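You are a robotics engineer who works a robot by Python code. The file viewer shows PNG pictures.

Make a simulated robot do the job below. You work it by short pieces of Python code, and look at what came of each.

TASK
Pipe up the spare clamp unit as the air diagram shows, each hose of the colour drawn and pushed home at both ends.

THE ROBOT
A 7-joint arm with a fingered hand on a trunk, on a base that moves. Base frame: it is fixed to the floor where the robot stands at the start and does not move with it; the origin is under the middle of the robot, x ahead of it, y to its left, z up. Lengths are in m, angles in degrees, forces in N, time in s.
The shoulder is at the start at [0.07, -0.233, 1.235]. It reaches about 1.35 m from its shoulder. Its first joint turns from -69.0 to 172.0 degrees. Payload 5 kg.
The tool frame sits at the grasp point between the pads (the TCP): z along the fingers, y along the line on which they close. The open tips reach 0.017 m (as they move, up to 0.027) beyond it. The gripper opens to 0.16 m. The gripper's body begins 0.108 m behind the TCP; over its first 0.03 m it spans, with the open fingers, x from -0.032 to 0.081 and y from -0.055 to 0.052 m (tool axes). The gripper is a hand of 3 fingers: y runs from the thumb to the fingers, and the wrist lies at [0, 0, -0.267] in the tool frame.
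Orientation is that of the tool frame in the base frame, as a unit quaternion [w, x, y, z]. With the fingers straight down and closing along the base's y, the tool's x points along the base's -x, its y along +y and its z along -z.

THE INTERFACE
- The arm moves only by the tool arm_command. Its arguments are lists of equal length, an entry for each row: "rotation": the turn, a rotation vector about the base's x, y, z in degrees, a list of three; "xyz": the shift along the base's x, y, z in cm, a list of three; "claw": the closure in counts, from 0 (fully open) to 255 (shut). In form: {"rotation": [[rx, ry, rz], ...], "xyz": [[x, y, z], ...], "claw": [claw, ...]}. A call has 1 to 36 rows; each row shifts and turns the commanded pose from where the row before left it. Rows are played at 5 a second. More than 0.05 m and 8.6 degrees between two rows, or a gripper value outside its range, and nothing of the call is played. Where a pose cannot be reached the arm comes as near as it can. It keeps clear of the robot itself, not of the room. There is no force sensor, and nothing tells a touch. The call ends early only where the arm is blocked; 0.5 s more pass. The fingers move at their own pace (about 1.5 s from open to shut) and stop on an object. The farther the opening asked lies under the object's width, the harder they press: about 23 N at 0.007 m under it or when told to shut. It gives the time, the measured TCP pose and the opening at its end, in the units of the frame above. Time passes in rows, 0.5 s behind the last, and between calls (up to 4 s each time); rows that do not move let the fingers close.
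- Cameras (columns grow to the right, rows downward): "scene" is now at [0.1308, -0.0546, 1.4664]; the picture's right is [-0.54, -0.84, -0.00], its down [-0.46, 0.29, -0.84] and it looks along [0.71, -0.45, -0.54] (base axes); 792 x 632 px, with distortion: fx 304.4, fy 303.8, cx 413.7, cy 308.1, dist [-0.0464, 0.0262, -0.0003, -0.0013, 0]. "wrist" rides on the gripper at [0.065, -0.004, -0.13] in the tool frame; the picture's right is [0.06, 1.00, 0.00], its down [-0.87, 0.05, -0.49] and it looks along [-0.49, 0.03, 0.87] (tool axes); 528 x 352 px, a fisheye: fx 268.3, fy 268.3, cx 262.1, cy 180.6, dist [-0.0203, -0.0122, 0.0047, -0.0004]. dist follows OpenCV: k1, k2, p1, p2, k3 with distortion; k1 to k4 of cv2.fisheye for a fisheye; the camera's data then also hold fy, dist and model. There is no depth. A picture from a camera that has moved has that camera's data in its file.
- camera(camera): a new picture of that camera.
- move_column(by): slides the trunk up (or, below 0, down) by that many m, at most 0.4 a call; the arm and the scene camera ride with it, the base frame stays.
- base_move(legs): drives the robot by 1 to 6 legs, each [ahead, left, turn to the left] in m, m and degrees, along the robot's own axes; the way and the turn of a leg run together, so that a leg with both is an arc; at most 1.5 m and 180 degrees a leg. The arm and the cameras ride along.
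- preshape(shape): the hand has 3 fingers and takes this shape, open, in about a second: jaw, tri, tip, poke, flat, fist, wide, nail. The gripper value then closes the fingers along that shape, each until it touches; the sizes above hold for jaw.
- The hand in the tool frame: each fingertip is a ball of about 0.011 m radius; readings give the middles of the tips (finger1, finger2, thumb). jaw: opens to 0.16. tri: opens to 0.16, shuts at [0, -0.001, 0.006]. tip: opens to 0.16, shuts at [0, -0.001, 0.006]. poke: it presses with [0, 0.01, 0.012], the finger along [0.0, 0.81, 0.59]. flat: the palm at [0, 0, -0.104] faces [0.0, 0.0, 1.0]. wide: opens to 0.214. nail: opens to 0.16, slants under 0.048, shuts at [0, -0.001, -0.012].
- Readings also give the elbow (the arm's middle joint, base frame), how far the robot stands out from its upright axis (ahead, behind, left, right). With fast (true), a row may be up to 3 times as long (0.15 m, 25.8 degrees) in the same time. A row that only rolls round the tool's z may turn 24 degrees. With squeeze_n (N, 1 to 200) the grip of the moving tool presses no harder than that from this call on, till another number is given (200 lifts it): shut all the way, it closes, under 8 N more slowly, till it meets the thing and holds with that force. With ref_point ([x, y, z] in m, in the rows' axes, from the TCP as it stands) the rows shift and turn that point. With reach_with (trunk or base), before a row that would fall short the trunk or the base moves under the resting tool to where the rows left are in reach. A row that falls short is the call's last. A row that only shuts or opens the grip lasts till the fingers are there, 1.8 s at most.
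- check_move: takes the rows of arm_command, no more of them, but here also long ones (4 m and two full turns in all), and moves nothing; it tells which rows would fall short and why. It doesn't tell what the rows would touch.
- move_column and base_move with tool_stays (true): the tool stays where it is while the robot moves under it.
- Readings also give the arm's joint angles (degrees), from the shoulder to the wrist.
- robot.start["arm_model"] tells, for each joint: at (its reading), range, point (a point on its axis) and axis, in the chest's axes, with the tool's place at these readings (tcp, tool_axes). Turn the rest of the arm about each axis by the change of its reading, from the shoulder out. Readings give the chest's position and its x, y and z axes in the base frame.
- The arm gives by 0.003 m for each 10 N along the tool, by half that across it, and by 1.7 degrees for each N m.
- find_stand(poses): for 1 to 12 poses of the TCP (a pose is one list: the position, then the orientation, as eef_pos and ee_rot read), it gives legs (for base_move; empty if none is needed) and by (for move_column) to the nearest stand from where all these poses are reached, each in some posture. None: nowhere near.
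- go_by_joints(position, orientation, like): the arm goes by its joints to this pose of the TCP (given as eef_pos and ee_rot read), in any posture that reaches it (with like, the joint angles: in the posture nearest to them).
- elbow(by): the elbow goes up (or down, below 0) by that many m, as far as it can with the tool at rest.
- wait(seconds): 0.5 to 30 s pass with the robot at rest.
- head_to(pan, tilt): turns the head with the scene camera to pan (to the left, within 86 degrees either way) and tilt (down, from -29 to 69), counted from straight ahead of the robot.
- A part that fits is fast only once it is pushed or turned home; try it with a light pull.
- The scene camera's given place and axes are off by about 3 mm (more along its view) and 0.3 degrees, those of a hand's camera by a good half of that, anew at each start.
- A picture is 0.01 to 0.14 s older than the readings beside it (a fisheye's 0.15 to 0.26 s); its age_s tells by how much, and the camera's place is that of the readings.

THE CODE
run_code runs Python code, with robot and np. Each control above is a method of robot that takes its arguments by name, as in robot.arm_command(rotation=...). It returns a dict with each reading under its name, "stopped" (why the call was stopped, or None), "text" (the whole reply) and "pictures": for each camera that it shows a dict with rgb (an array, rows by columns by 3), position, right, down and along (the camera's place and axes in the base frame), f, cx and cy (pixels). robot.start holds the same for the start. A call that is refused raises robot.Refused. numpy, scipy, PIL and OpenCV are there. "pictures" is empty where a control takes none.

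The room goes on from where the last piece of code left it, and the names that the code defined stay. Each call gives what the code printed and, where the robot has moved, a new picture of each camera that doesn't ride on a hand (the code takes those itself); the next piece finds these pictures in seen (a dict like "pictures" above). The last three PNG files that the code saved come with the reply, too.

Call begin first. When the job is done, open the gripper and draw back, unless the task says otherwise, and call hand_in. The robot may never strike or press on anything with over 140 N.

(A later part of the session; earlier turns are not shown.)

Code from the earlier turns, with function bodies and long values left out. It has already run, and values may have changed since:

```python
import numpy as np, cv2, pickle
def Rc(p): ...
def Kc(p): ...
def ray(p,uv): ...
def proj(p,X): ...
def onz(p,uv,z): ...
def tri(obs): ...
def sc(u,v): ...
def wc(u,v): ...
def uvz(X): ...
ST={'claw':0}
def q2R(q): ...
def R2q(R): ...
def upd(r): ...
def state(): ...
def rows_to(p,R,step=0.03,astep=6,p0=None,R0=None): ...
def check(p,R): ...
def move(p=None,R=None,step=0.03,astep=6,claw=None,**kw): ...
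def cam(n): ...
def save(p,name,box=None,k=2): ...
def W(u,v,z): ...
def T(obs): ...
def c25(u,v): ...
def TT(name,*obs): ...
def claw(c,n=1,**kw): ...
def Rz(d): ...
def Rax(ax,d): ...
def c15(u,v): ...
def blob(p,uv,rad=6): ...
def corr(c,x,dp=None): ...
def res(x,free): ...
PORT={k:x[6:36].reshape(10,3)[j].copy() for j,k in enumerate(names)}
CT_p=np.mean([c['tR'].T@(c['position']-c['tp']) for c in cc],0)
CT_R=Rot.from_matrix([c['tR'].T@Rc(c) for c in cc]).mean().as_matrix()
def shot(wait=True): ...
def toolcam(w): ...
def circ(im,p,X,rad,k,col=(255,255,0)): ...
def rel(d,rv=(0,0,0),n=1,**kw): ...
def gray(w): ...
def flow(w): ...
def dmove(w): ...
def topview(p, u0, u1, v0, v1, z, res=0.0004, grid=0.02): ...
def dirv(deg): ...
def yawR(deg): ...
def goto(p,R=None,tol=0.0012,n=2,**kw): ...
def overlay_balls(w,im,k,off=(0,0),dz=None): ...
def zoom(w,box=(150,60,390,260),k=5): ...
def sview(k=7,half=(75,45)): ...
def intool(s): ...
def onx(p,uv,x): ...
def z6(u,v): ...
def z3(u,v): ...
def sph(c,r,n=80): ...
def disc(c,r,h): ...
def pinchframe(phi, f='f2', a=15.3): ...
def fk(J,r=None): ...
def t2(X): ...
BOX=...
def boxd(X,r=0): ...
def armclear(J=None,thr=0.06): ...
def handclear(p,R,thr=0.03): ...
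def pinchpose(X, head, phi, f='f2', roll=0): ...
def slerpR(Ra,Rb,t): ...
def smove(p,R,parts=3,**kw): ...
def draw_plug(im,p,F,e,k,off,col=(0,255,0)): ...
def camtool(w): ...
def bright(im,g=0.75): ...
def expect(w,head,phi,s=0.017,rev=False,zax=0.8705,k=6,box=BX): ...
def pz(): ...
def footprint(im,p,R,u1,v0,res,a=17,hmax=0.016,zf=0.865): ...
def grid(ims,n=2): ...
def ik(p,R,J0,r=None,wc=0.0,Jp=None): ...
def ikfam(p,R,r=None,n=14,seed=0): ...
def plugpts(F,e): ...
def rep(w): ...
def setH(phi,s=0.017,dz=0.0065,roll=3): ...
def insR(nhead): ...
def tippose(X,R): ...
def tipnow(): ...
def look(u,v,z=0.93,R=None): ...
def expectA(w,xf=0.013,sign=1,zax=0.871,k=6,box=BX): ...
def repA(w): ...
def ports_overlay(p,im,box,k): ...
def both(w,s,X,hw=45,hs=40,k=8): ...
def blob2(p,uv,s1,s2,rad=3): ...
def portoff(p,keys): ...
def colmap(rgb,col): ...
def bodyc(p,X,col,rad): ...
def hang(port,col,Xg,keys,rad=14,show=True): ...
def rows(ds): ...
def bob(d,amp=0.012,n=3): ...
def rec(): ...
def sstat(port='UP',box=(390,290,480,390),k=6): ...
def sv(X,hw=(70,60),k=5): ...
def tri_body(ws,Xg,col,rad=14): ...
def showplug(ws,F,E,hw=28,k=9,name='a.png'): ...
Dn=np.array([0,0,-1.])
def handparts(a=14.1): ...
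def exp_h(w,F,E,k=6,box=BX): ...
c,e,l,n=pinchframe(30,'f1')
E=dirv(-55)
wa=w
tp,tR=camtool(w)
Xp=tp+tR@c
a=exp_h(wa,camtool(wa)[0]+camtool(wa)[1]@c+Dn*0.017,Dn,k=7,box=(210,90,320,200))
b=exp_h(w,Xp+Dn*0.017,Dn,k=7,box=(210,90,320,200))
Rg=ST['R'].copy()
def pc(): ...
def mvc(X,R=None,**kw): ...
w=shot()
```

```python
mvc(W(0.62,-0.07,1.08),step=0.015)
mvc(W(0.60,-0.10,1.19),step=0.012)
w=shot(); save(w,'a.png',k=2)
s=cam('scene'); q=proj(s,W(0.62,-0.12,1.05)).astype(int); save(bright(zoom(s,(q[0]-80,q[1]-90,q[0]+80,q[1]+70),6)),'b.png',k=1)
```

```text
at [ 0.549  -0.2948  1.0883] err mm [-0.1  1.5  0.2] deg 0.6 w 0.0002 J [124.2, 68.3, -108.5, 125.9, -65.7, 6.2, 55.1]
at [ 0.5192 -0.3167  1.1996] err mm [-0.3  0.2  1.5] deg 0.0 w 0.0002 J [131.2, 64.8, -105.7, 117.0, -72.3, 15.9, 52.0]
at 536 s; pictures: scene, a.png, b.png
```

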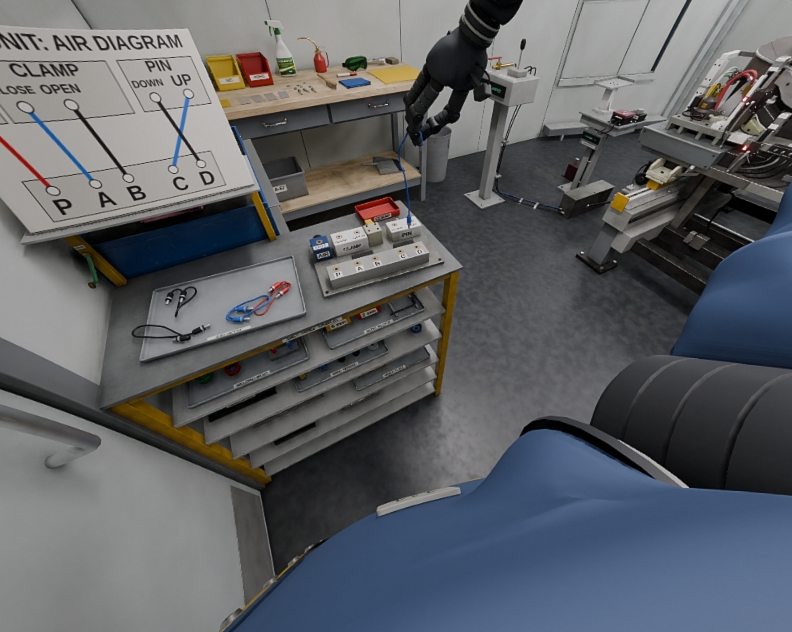

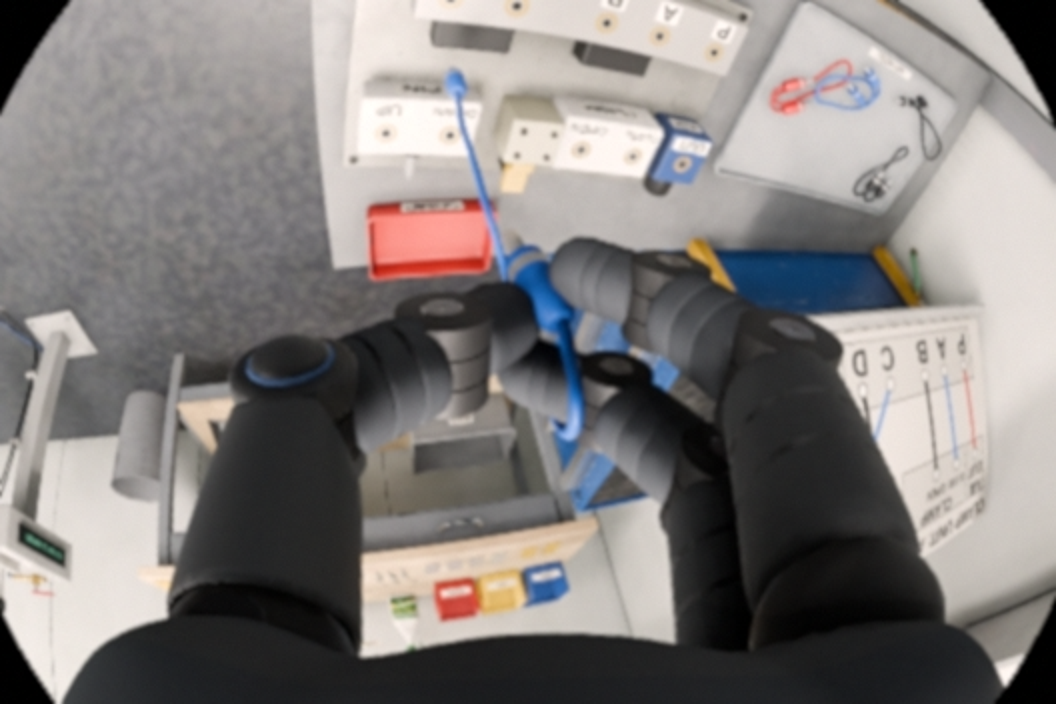

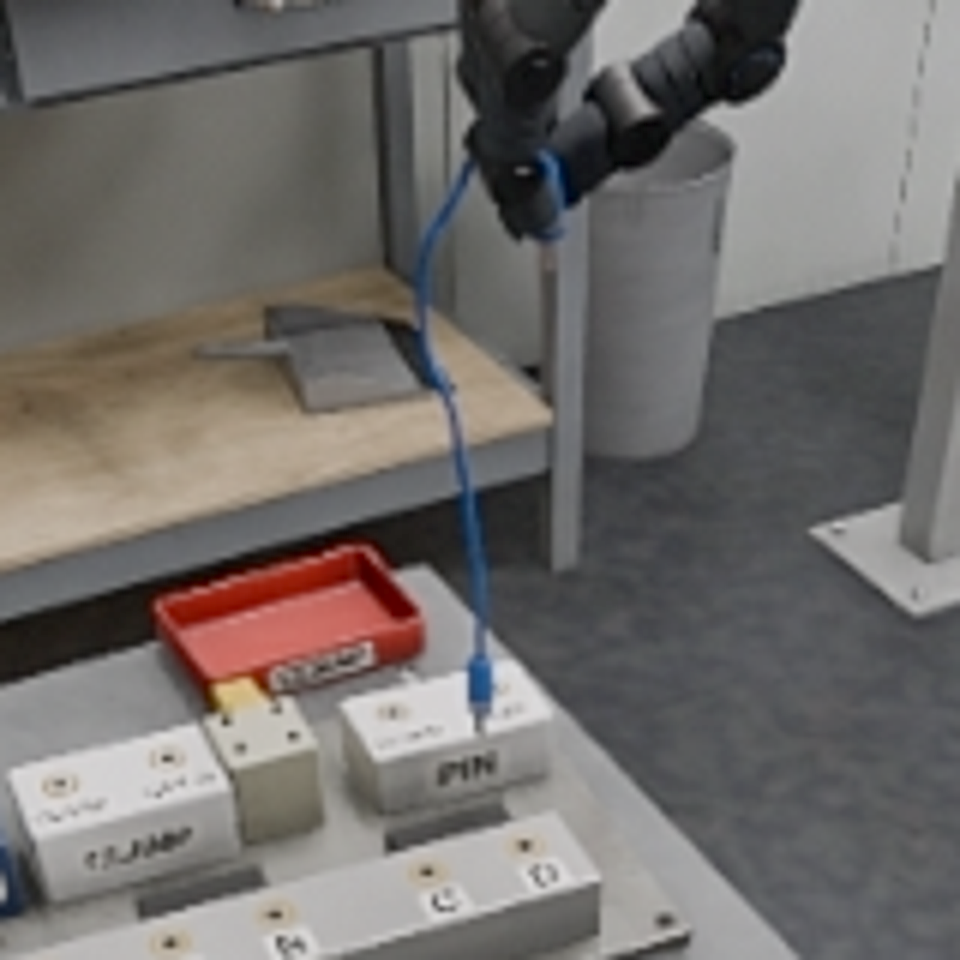

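```python
Yd=tri_body([w,s],W(0.62,-0.15,0.95),'blue',rad=14)
for z in (0.60,0.63,0.66,0.69,0.72,0.74,0.76,0.78,0.80,0.82,0.84):
    out=[]
    for phi in (20,30,40,50,60):
        best=(-1,None)
        for h in range(-150,-20,10):
            X=W(0.677,0.001,z); p_,R_=pinchpose(X,h,phi,'f1'); hc=handclear(p_,R_,0.05)
            m=min([v[0] for v in hc.values()]+[0.05])
            if m>best[0]: best=(m,h)
        out.append((phi,round(best[0]*1000),best[1]))
    print(z,out)
```

```text
body [ 0.6156 -0.1351  0.9764] [array([0.2, 0.1]), array([0.1, 0. ])]
0.6 [(20, 7, -60), (30, 20, -50), (40, 31, -50), (50, 38, -50), (60, 43, -60)]
0.63 [(20, 0, -150), (30, 12, -50), (40, 17, -40), (50, 21, -40), (60, 24, -40)]
0.66 [(20, 0, -150), (30, 0, -150), (40, 1, -50), (50, 2, -40), (60, 4, -30)]
0.69 [(20, 0, -150), (30, 0, -150), (40, 0, -150), (50, 0, -150), (60, 0, -150)]
0.72 [(20, 2, -60), (30, 7, -80), (40, 6, -90), (50, 6, -90), (60, 7, -90)]
0.74 [(20, 0, -150), (30, 8, -50), (40, 15, -60), (50, 16, -70), (60, 19, -90)]
0.76 [(20, 0, -150), (30, 8, -50), (40, 9, -50), (50, 15, -40), (60, 17, -40)]
0.78 [(20, 0, -150), (30, 0, -150), (40, 0, -150), (50, 5, -40), (60, 5, -30)]
0.8 [(20, 0, -150), (30, 0, -150), (40, 0, -150), (50, 0, -150), (60, 0, -150)]
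0.82 [(20, 0, -150), (30, 0, -150), (40, 0, -150), (50, 0, -150), (60, 0, -150)]
0.84 [(20, 0, -150), (30, 0, -150), (40, 0, -150), (50, 0, -150), (60, 0, -150)]
at 536 s; pictures: none, as the robot has not moved
```

```python
mvc(W(0.50,-0.06,1.20),step=0.012)
mvc(W(0.42,0.02,1.20),step=0.012)
ws=[shot() for i in range(3)]; w=ws[-1]; s=cam('scene')
PB=(225,95,305,185)
def avg(ws):
    w=dict(ws[-1]); w['rgb']=np.mean([x['rgb'].astype(float) for x in ws],0).round().astype(np.uint8); return w
wa=avg(ws)
def gridim(im,box,k,st=10):
    im=im.copy()
    for x in range(int(np.ceil(box[0]/st)*st),box[2],st):
        X=int((x-box[0]+.5)*k); cv2.putText(im,str(x),(X-12,12),0,0.4,(255,255,0),1)
        for y in range(int(np.ceil(box[1]/st)*st),box[3],st):
            cv2.drawMarker(im,(X,int((y-box[1]+.5)*k)),(255,255,0),cv2.MARKER_CROSS,5,1)
    for y in range(int(np.ceil(box[1]/st)*st),box[3],st): cv2.putText(im,str(y),(0,int((y-box[1]+.5)*k)+4),0,0.4,(255,255,0),1)
    return im
save(gridim(bright(zoom(wa,PB,12)),PB,12),'a.png',k=1)
q=proj(s,pc()).astype(int); bs=(q[0]-35,q[1]-35,q[0]+35,q[1]+35); save(gridim(bright(zoom(s,bs,14)),bs,14),'b.png',k=1)
```

```text
at [ 0.4407 -0.2433  1.2061] err mm [-0.4 -0.2 -2. ] deg 0.4 w 0.0002 J [134.2, 74.2, -105.0, 115.9, -79.1, 18.7, 41.6]
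at [ 0.3976 -0.1406  1.2091] err mm [ 1.6 -1.3  1. ] deg 0.2 w 0.0002 J [168.5, 82.2, -135.4, 118.7, -83.7, 23.1, 34.3]
at 544 s; pictures: scene, a.png, b.png
```

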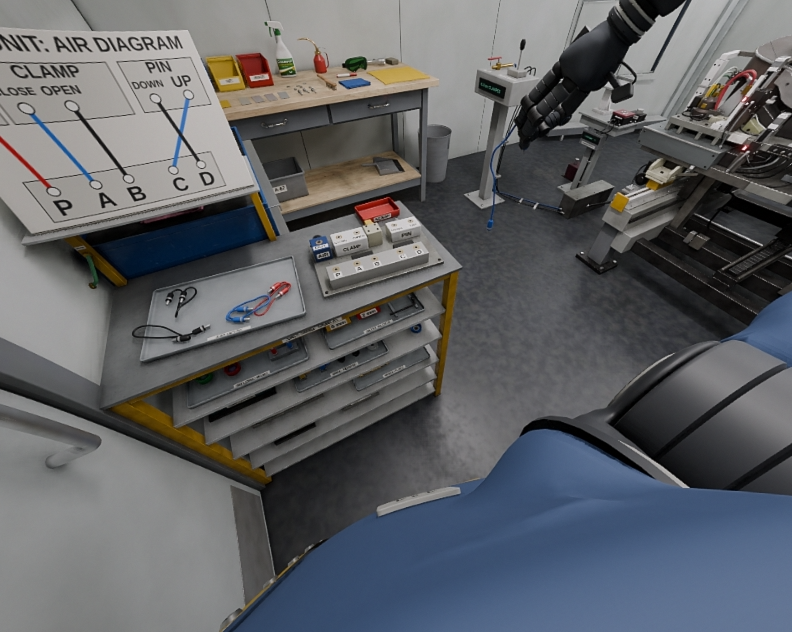

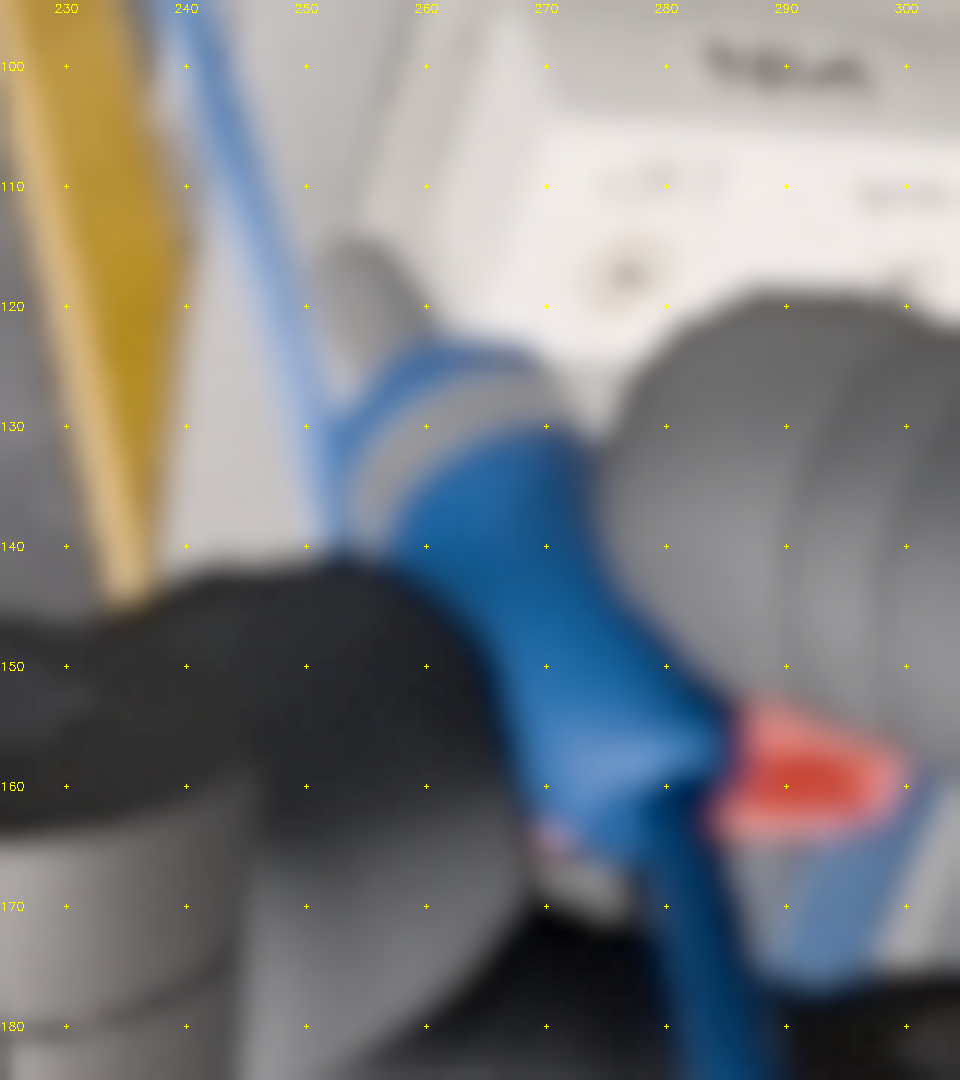

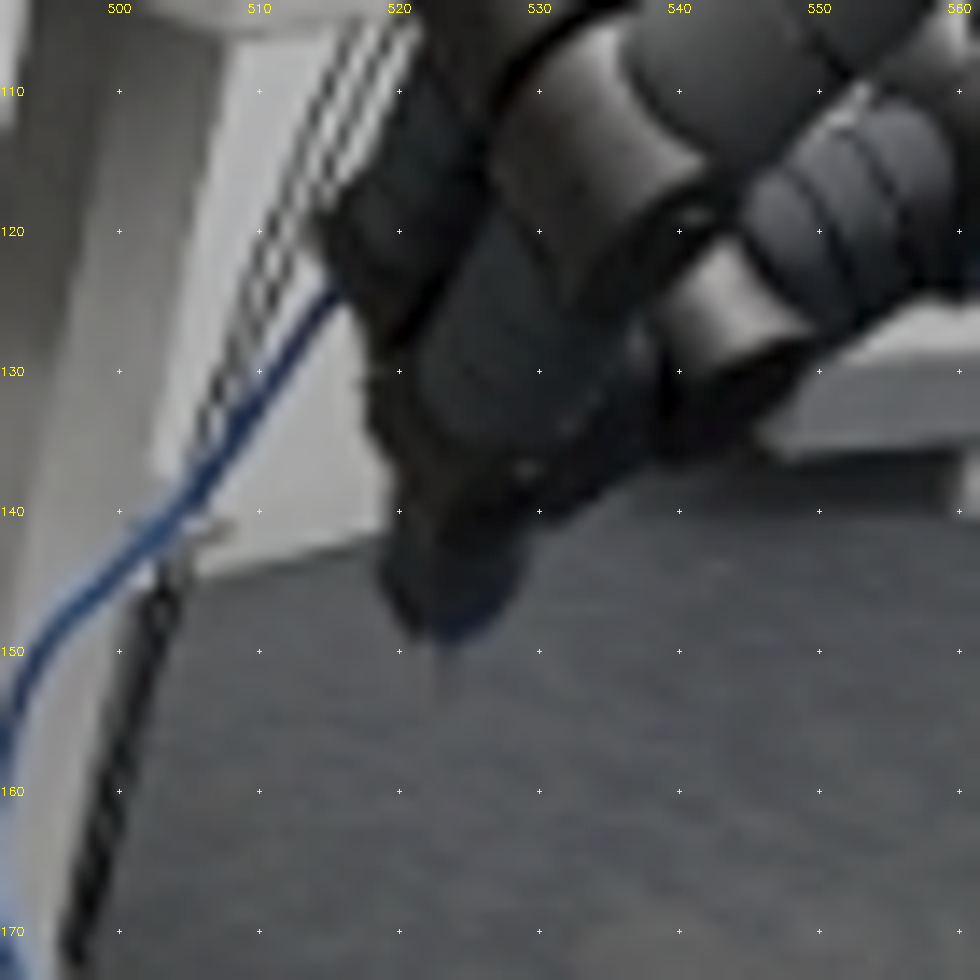

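```python
import time
mvc(W(0.52,0.0,1.20),step=0.012)
def toolcam(w):
    p=dict(w); p['position']=CT_p.copy(); p['right']=CT_R[:,0].copy(); p['down']=CT_R[:,1].copy(); p['along']=CT_R[:,2].copy(); return p
def raycyl(o,D,F,A,s0,s1,r):
    # A points to the spigot; s measured backwards from the front face F (m); returns hit distance
    Bk=-A; oc=o-F; da=D@Bk; oa=oc@Bk
    Dp=D-np.outer(da,Bk); op=oc-oa*Bk
    a=(Dp*Dp).sum(1); b=Dp@op; cc=op@op-r*r; disc_=b*b-a*cc; ok=disc_>0; sq=np.sqrt(np.maximum(disc_,0))
    t1=(-b-sq)/a; t2_=(-b+sq)/a
    ta=(s0-oa)/da; tb=(s1-oa)/da; lo=np.maximum(t1,np.minimum(ta,tb)); hi=np.minimum(t2_,np.maximum(ta,tb))
    return np.where(ok&(lo<hi),lo,np.inf)
def raysph(o,D,C,r):
    oc=o-C; b=D@oc; d=b*b-(oc@oc-r*r); return np.where(d>0,-b-np.sqrt(np.maximum(d,0)),np.inf)
PARTS=[(-13,0,2.5,0),(0,2.5,6.2,1),(2.5,6.5,6.7,0),(6.5,21,5.8,1),(21,23,5.5,1),(23,24.5,4.9,1),(24.5,26,3.6,1)]
def render(p,box,F,A,tips,ss=3,D=None):
    if D is None:
        xs=(np.arange(box[0]*ss,box[2]*ss)+.5)/ss-.5; ys=(np.arange(box[1]*ss,box[3]*ss)+.5)/ss-.5
        D=ray(p,np.stack(np.meshgrid(xs,ys),-1).reshape(-1,2))
    o=p['position']; T=[raycyl(o,D,F,A,a/1e3,b/1e3,r/1e3) for a,b,r,_ in PARTS]+[raysph(o,D,t,0.0102) for t in tips]
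    T=np.array(T); i=T.argmin(0); i[~np.isfinite(T.min(0))]=-1
    return i.reshape((box[3]-box[1])*ss,(box[2]-box[0])*ss),D
def ovl(w,F,A,tips=None,box=PB,k=12):
    p=toolcam(w); im=bright(zoom(w,box,k)); L,_=render(p,box,F,A,w['tips'] if tips is None else tips,ss=k)
    L=np.where((L>3)&(L<7),3,L); ed=(L!=np.roll(L,1,0))|(L!=np.roll(L,1,1)); im[ed]=(0,255,0); return im
def plugpar(x,tips):
    # x: de, dl (mm), s (mm), tilt about l, tilt about e (deg)
    C=(tips[0]+tips[2])/2; A=-(Rax(l,x[3])@Rax(e,x[4])@n); return C+(e*x[0]+l*x[1]+A*x[2])/1000,A
print(Rc(toolcam(wa)),CT_R)
tips=np.mean([x['tips'] for x in ws],0); print(tips)
F_,A_=plugpar([0,0,17,0,0],tips); a=ovl(wa,F_,A_,tips,k=9)
F_,A_=plugpar([2,0,17,0,12],tips); b=ovl(wa,F_,A_,tips,k=9)
save(np.hstack([a,b]),'a.png',k=1)
```

```text
at [ 0.4797 -0.1935  1.2084] err mm [-2.   1.1  0.3] deg 0.2 w 0.0002 J [151.5, 76.1, -120.0, 124.2, -77.1, 21.4, 47.4]
[[ 0.062  -0.869  -0.491 ]
 [ 0.9981  0.0534  0.0314]
 [-0.0011 -0.492   0.8706]] [[ 0.062  -0.869  -0.491 ]
 [ 0.9981  0.0534  0.0314]
 [-0.0011 -0.492   0.8706]]
[[ 0.0149  0.0156  0.0071]
 [-0.0151  0.0021  0.0018]
 [-0.0001 -0.0092  0.0038]]
at 546 s; pictures: scene, a.png
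```

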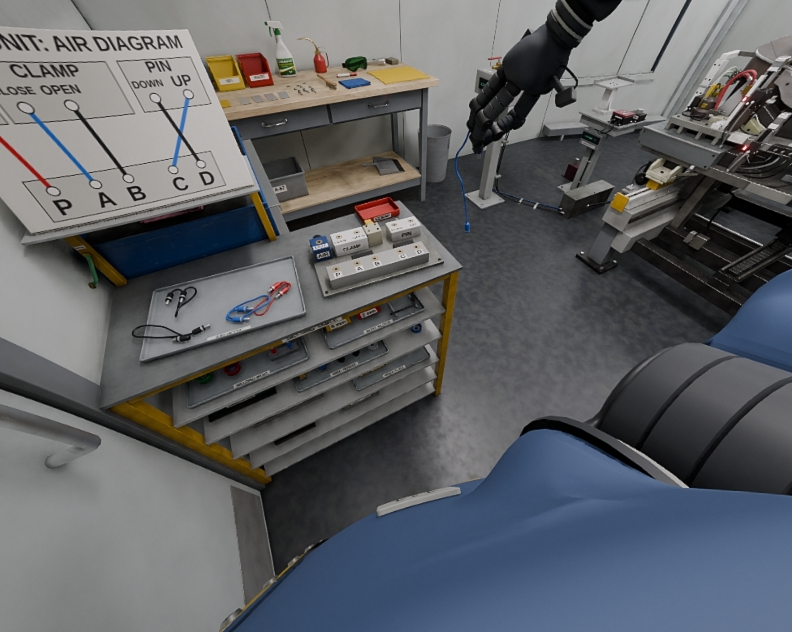

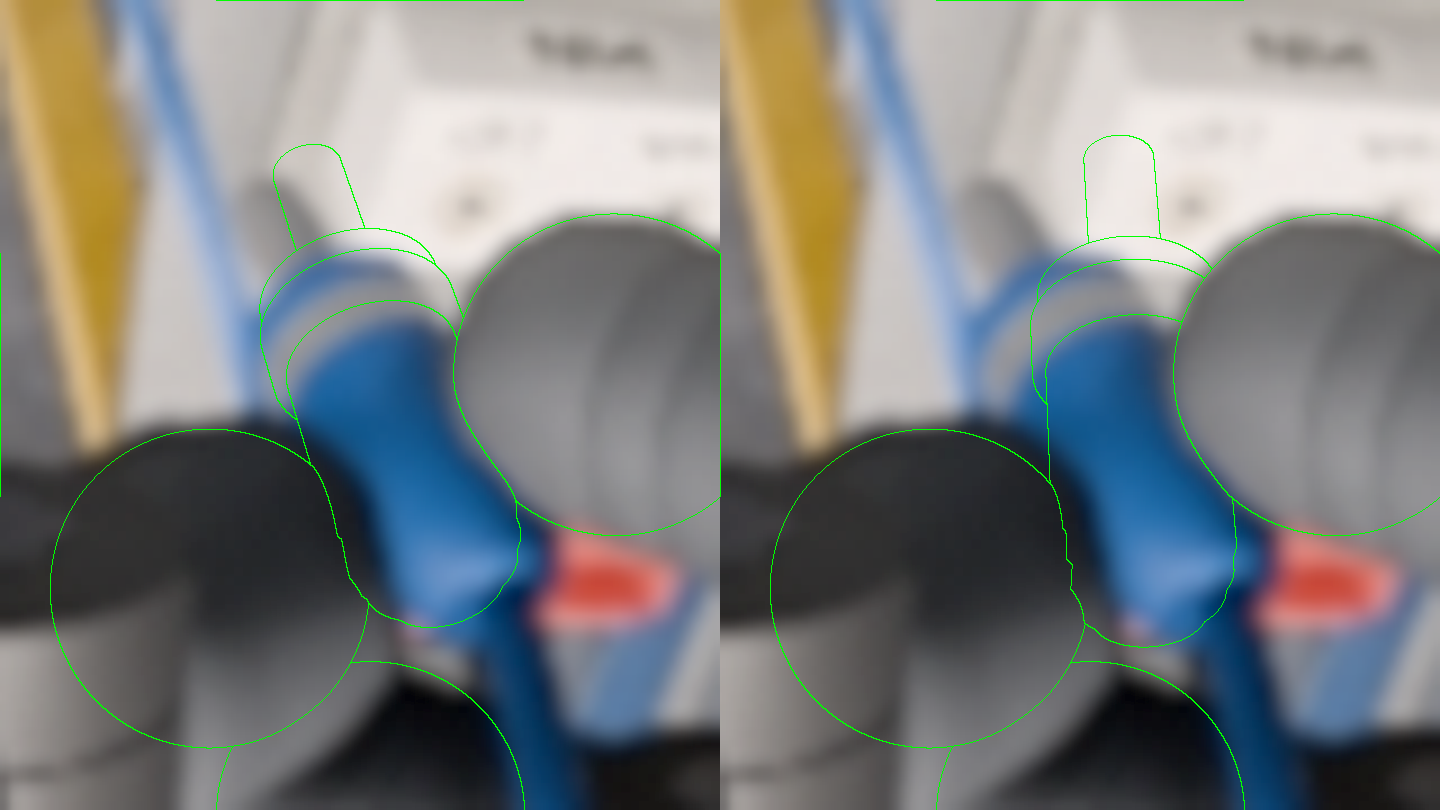

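```python
from scipy.optimize import least_squares
TC=toolcam(wa)
def circ(F,A,s,r,N=120):
    a=np.cross(A,[0.13,0.91,0.3]); a/=np.linalg.norm(a); b=np.cross(A,a); t=np.linspace(0,2*np.pi,N)
    return F-A*s/1e3+r/1e3*(np.outer(np.cos(t),a)+np.outer(np.sin(t),b))
def pdist(P,Q):
    a=Q[:-1]; d=Q[1:]-a; out=[]
    for x in np.array(P,float):
        t=np.clip(((x-a)*d).sum(1)/np.maximum((d*d).sum(1),1e-12),0,1); out.append(np.linalg.norm(a+d*t[:,None]-x,axis=1).min())
    return np.array(out)
picks={(0,6.2):[(252.7,130),(256,125.7),(260,123),(264,122.5),(268,123.5)],(2.5,6.7):[(254.5,133),(258,128.5),(262,126),(267,125.3)],(6.5,5.8):[(257,139),(259,135),(263,131.8),(267,130.2),(271,130.3)],(-13,2.4):[(253,114.7),(256,115),(251.5,117)]}
def res(x,wd=0.15):
    F,A=plugpar(x,tips); r=[pdist(P,proj(TC,circ(F,A,*k))) for k,P in picks.items()]
    r.append((proj(TC,F-A*0.026)-[280.3,161.5])*1.0); r.append([x[0]*wd,x[1]*wd])
    return np.concatenate(r)
for wd in (0.01,0.3):
    so=least_squares(res,[2,0,17,0,-12],args=(wd,)); print(so.x.round(2),so.fun.round(1)); F_,A_=plugpar(so.x,tips); print(F_,A_,F_+A_*0.013)
    if wd==0.01: a=ovl(wa,F_,A_,tips,k=9)
b=ovl(wa,F_,A_,tips,k=9)
save(np.hstack([a,b]),'a.png',k=1)
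```

```text
[-0.45  1.   14.33  1.39 -9.56] [ 0.3  0.4  0.7  0.2  0.3  0.7  0.5  0.3  0.6  0.1  0.2  0.2  0.3  0.1  0.4  0.1  0.5 -0.1 -0.1 -0.   0. ]
[ 0.0135 -0.0019  0.0173] [ 0.3657 -0.4064  0.8373] [ 0.0182 -0.0072  0.0281]
[-0.16  1.   14.58  1.54 -9.55] [ 0.3  0.4  0.7  0.2  0.3  0.7  0.5  0.3  0.6  0.1  0.2  0.2  0.3  0.1  0.4  0.1  0.5 -0.1 -0.1 -0.   0.3]
[ 0.0134 -0.0019  0.0176] [ 0.3677 -0.4072  0.8361] [ 0.0181 -0.0072  0.0285]
at 546 s; pictures: a.png
```

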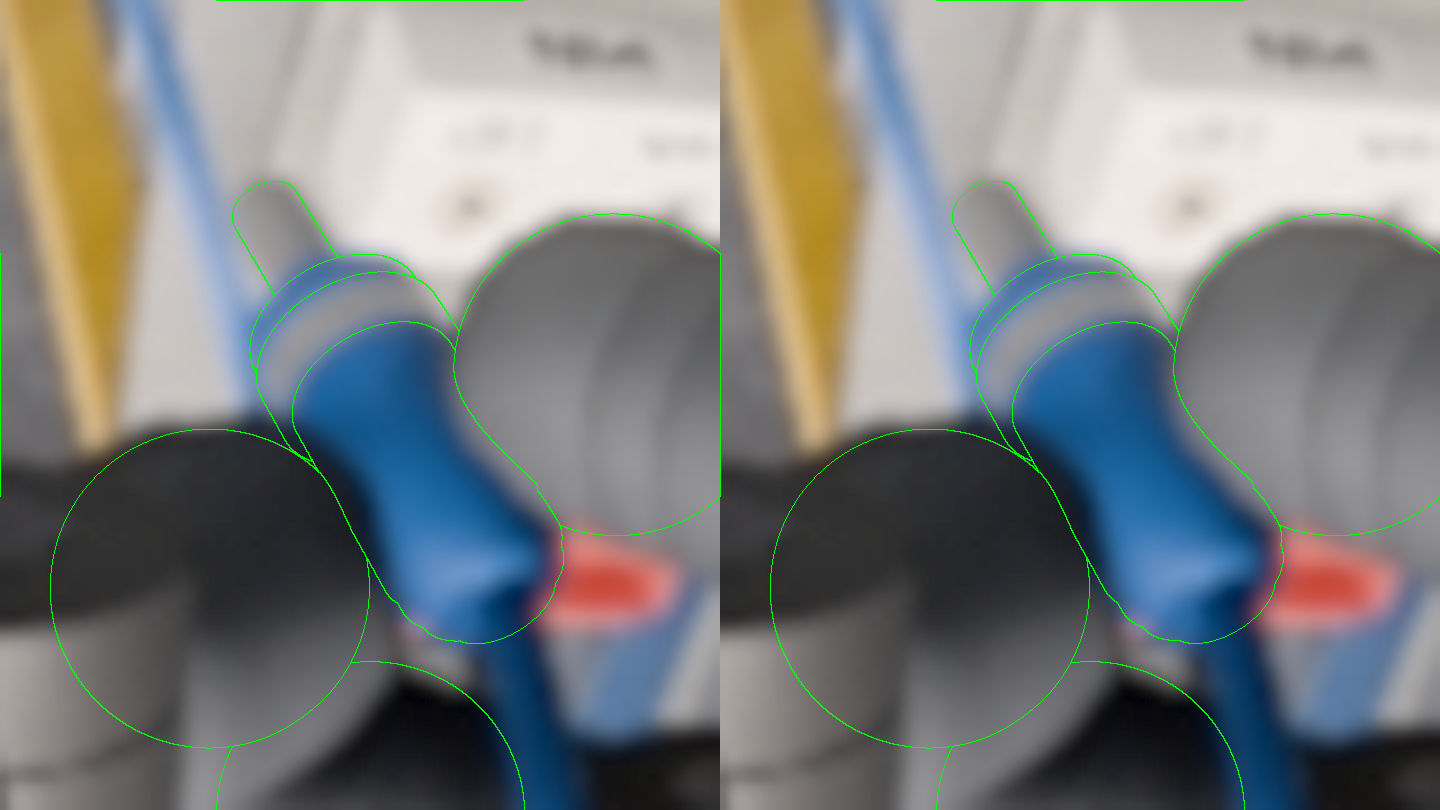

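```python
def sovl(s,tp,tR,F,A,tips,hw=22,k=20,off=(0,0)):
    q=proj(s,tp+tR@F).astype(int); box=(q[0]-hw,q[1]-hw-5,q[0]+hw,q[1]+hw-5); im=bright(zoom(s,box,k),0.6)
    p=dict(s); p['cx']=s['cx']+off[0]; p['cy']=s['cy']+off[1]
    L,_=render(p,box,tp+tR@F,tR@A,tp+tips@tR.T,ss=k//2); L=np.repeat(np.repeat(L,2,0),2,1)
    L=np.where((L>3)&(L<7),3,L); ed=(L!=np.roll(L,1,0))|(L!=np.roll(L,1,1)); im[ed]=(0,255,0); return im
a=sovl(s,wa['tp'],wa['tR'],F_,A_,tips,k=16)
mvc(W(0.66,0.03,1.16),step=0.012)
w=shot(); s2=cam('scene'); b=sovl(s2,w['tp'],w['tR'],F_,A_,tips,k=16)
save(np.hstack([a,b]),'a.png',k=1); save(ovl(w,F_,A_,tips,k=9),'b.png',k=1)
```

```text
at [ 0.6231 -0.2168  1.1684] err mm [0.1 1.2 0.3] deg 0.0 w 0.0002 J [145.7, 66.8, -117.4, 136.6, -66.2, 14.7, 68.9]
at 553 s; pictures: scene, a.png, b.png
```

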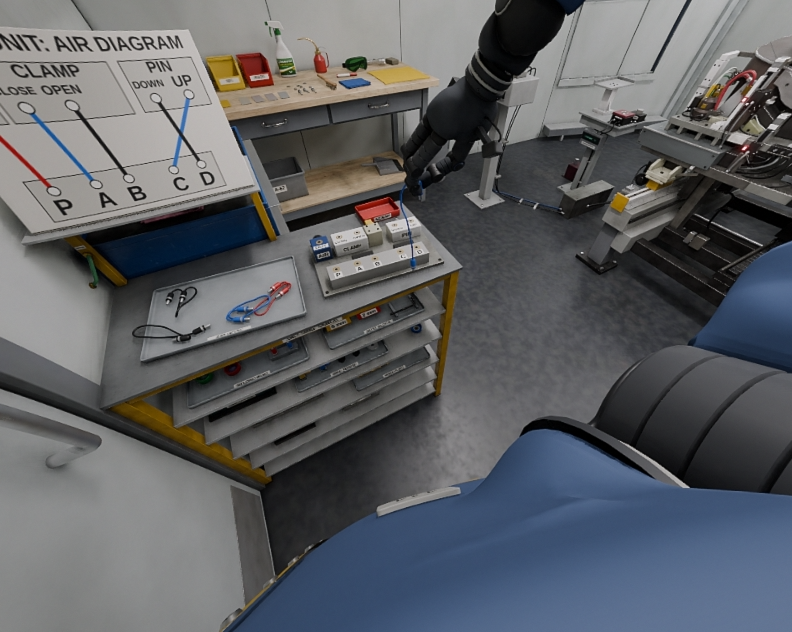

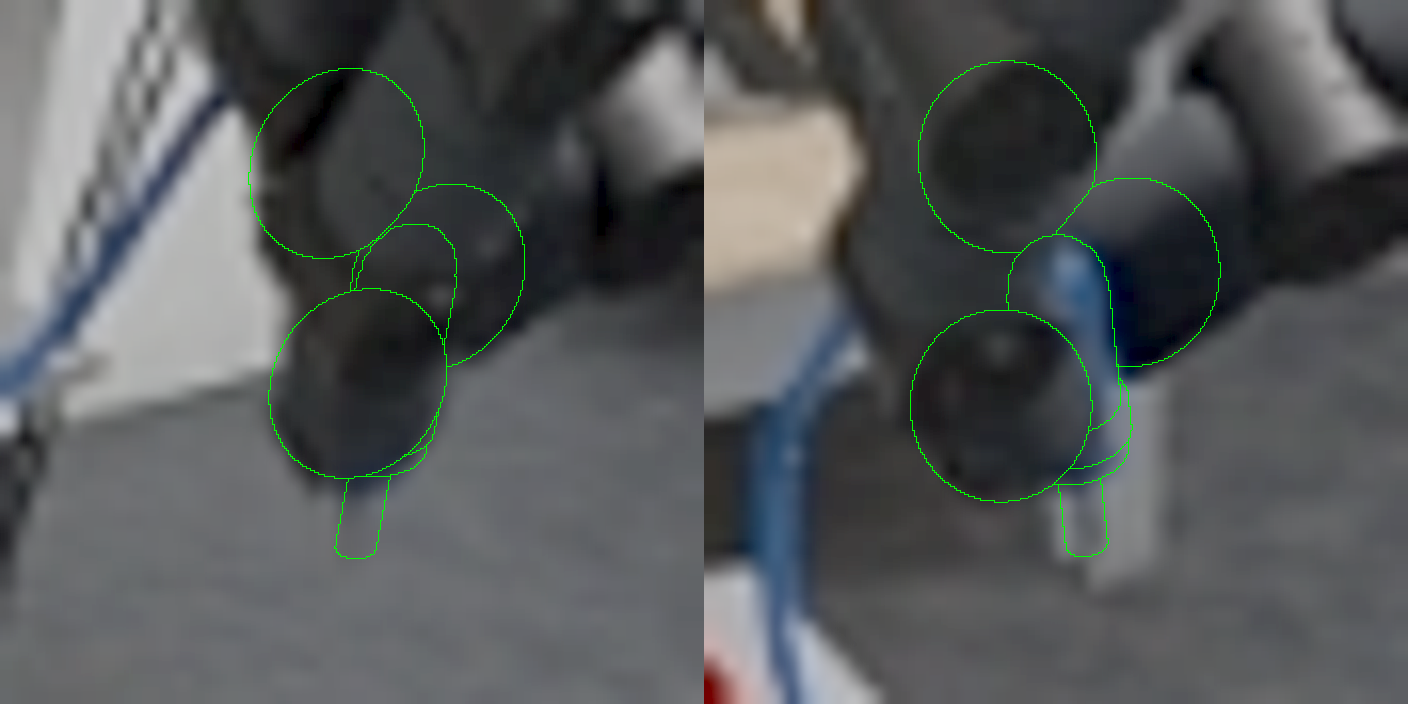

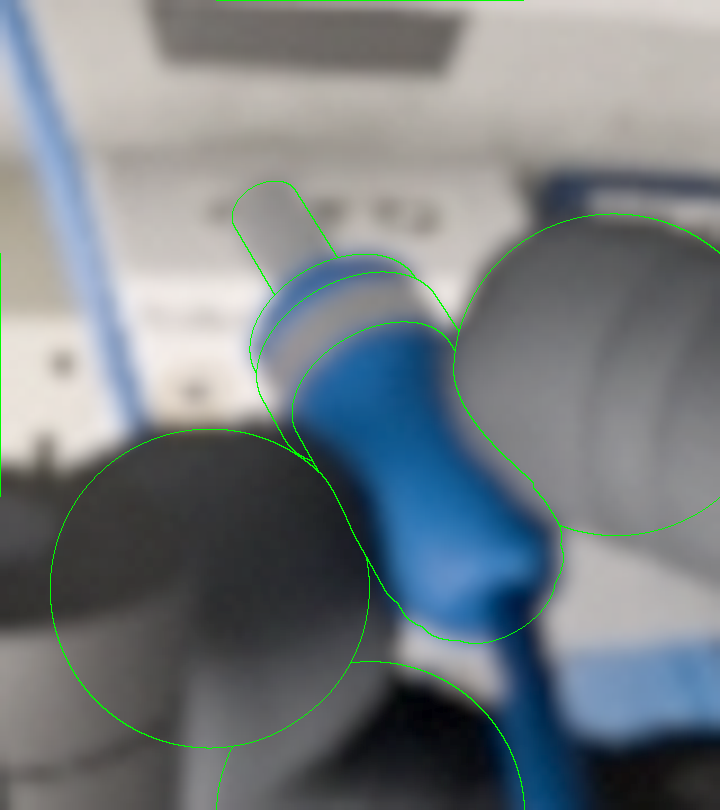

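```python
G={'F':F_.copy(),'A':A_.copy(),'tips':tips.copy()}
def insR(head):
    A=G['A']; n_=-A; e_=e-n_*(e@n_); e_/=np.linalg.norm(e_); E=dirv(head); N=np.array([0,0,1.])
    return np.stack([E,np.cross(N,E),N],1)@np.stack([e_,np.cross(n_,e_),n_],1).T
def tipT(): return G['F']+G['A']*0.013
def mvt(X,R=None,**kw):
    R=ST['R'] if R is None else R
    return move(np.array(X)-R@tipT(),R,**kw)
RI=insR(-55)
for X in (W(0.70,0.045,1.12),W(0.70,0.045,0.94)): print(check(X-RI@tipT(),RI), handclear(X-RI@tipT(),RI))
print(handclear(PORT['C']-RI@tipT(),RI))
mvt(W(0.70,0.045,1.12),RI,step=0.012,astep=3)
w=shot(); s=cam('scene'); Yd=tri_body([w,s],W(0.716,0.01,0.936),'blue',rad=20)
save(w,'a.png',k=2)
```

```text
every row is in reach
fingertips at the last pose, as now bent (base frame): [[0.681, -0.212, 1.148], [0.657, -0.233, 1.158], [0.653, -0.219, 1.146]] {}
every row is in reach
fingertips at the last pose, as now bent (base frame): [[0.681, -0.212, 0.967], [0.657, -0.233, 0.977], [0.653, -0.219, 0.966]] {}
{'manifold': (0.008, 'tnail')}
at [ 0.6591 -0.2187  1.1542] err mm [-0.8 -0.4  0.8] deg 0.2 w 0.0002 J [143.0, 68.7, -117.8, 136.9, -58.8, 17.5, 72.6]
body [0.6943 0.0008 0.9224] [array([-0.1, -0.1]), array([-0.1, -0. ])]
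at 557 s; pictures: scene, a.png
```

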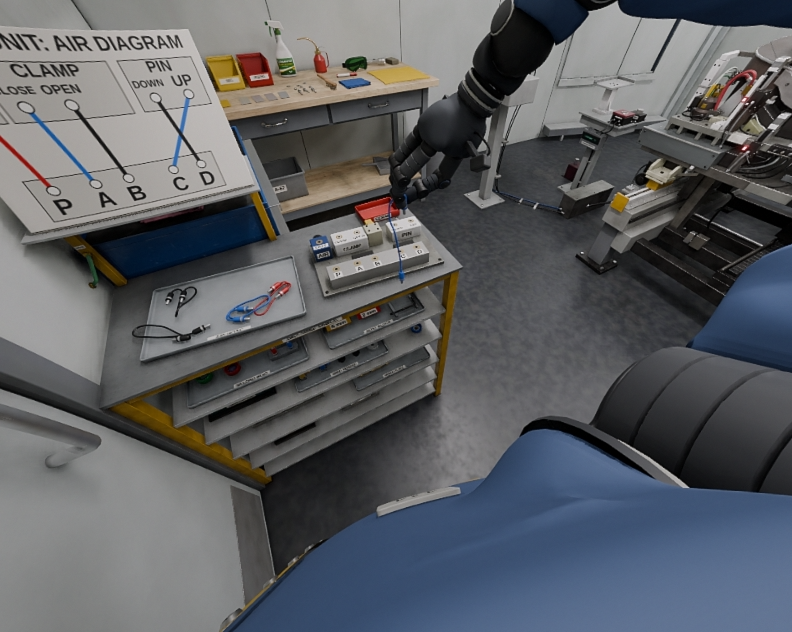

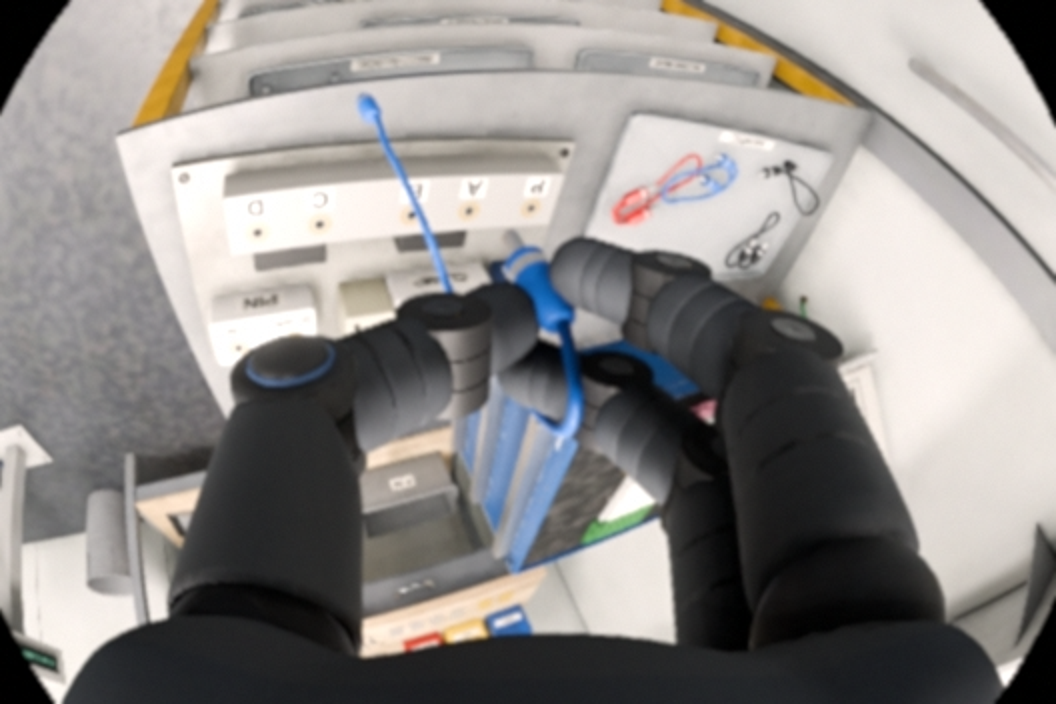

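```python
X=W(0.728,0.064,1.12); print(check(X-RI@tipT(),RI)); mvt(X,RI,step=0.01)
X=W(0.728,0.064,1.0); print(check(X-RI@tipT(),RI)); mvt(X,RI,step=0.012)
mvt(W(0.735,0.04,0.94),RI,step=0.012)
w=shot(); s=cam('scene'); Yd=tri_body([w,s],W(0.729,0.005,0.745),'blue',rad=14)
save(w,'a.png',k=2)
```

```text
every row is in reach
fingertips at the last pose, as now bent (base frame): [[0.714, -0.205, 1.147], [0.691, -0.226, 1.157], [0.687, -0.212, 1.145]]
at [ 0.6931 -0.2133  1.1503] err mm [ 0.2 -2.4 -3.1] deg 0.0 w 0.0002 J [142.1, 66.5, -116.0, 139.9, -57.5, 15.9, 77.8]
every row is in reach
fingertips at the last pose, as now bent (base frame): [[0.714, -0.202, 1.03], [0.691, -0.224, 1.04], [0.687, -0.21, 1.028]]
at [ 0.6935 -0.2082  1.035 ] err mm [0.6 2.7 1.6] deg 0.2 w 0.0002 J [131.7, 68.3, -121.5, 143.4, -52.3, 1.4, 72.3]
at [ 0.6905 -0.2382  0.9709] err mm [-0.1 -2.4 -2.5] deg 0.3 w 0.0002 J [121.8, 66.1, -121.5, 140.0, -48.3, -5.5, 67.6]
body [0.7339 0.0271 0.7514] [array([-1. , -1.3]), array([-0.6, -0.5])]
at 563 s; pictures: scene, a.png
```

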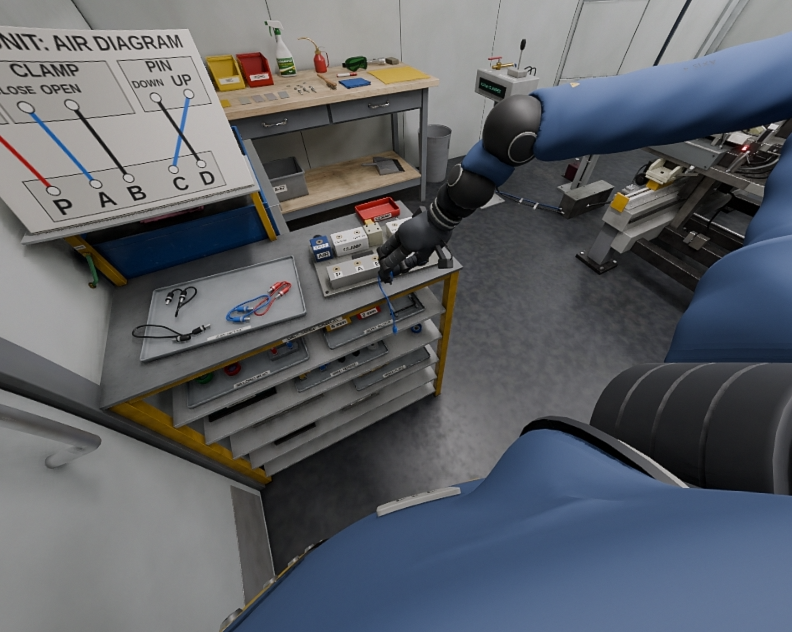

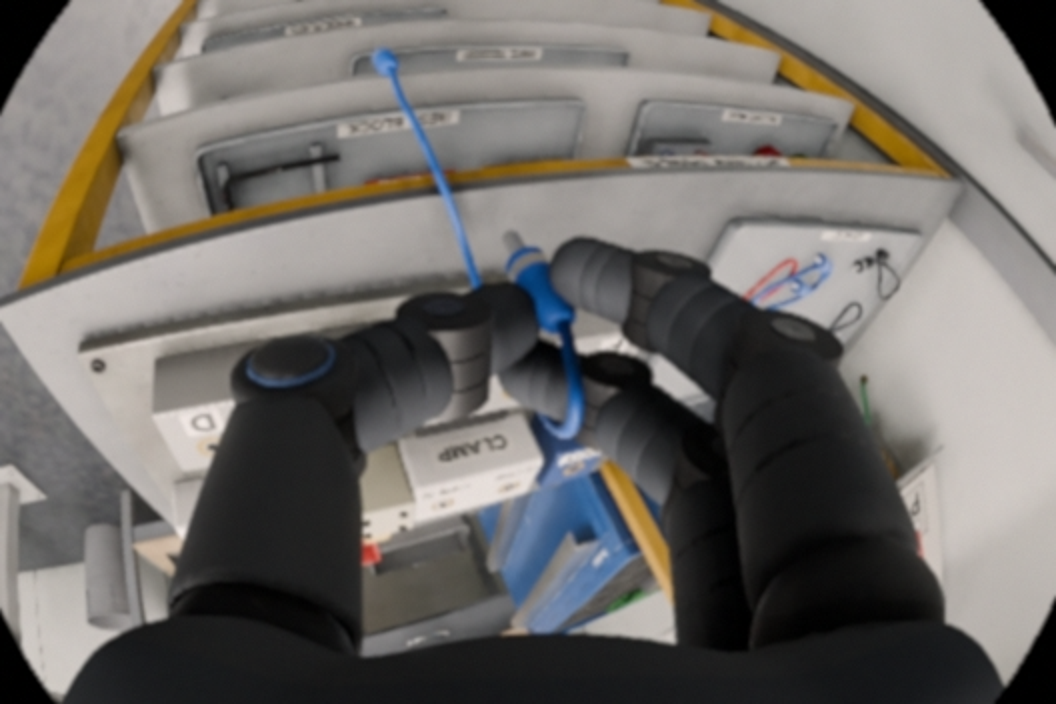

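```python
mvt(W(0.725,0.02,0.94),RI,step=0.01)
mvt(W(0.67,-0.02,0.94),RI,step=0.01)
mvt(PORT['C']+[0,0,0.025],RI,step=0.01)
w=shot(); s=cam('scene'); Yd=tri_body([w,s],W(0.72,0.005,0.78),'blue',rad=14) if False else None
save(w,'a.png',k=2)
q=proj(s,W(0.69,-0.05,0.86)).astype(int); save(bright(zoom(s,(q[0]-60,q[1]-60,q[0]+60,q[1]+60),8)),'b.png',k=1)
```

```text
at [ 0.6749 -0.2507  0.9741] err mm [0.9 0.1 0.7] deg 0.2 w 0.0002 J [121.5, 66.7, -121.1, 137.8, -48.5, -3.9, 65.6]
at [ 0.6083 -0.2668  0.9728] err mm [ 0.1  1.  -0.6] deg 0.3 w 0.0002 J [121.7, 70.6, -122.0, 131.2, -49.1, 1.7, 56.5]
at [ 0.5712 -0.3365  0.9676] err mm [-1.2 -1.2  1. ] deg 0.2 w 0.0002 J [118.4, 65.5, -121.3, 121.2, -46.6, 4.9, 53.0]
at 569 s; pictures: scene, a.png, b.png
```

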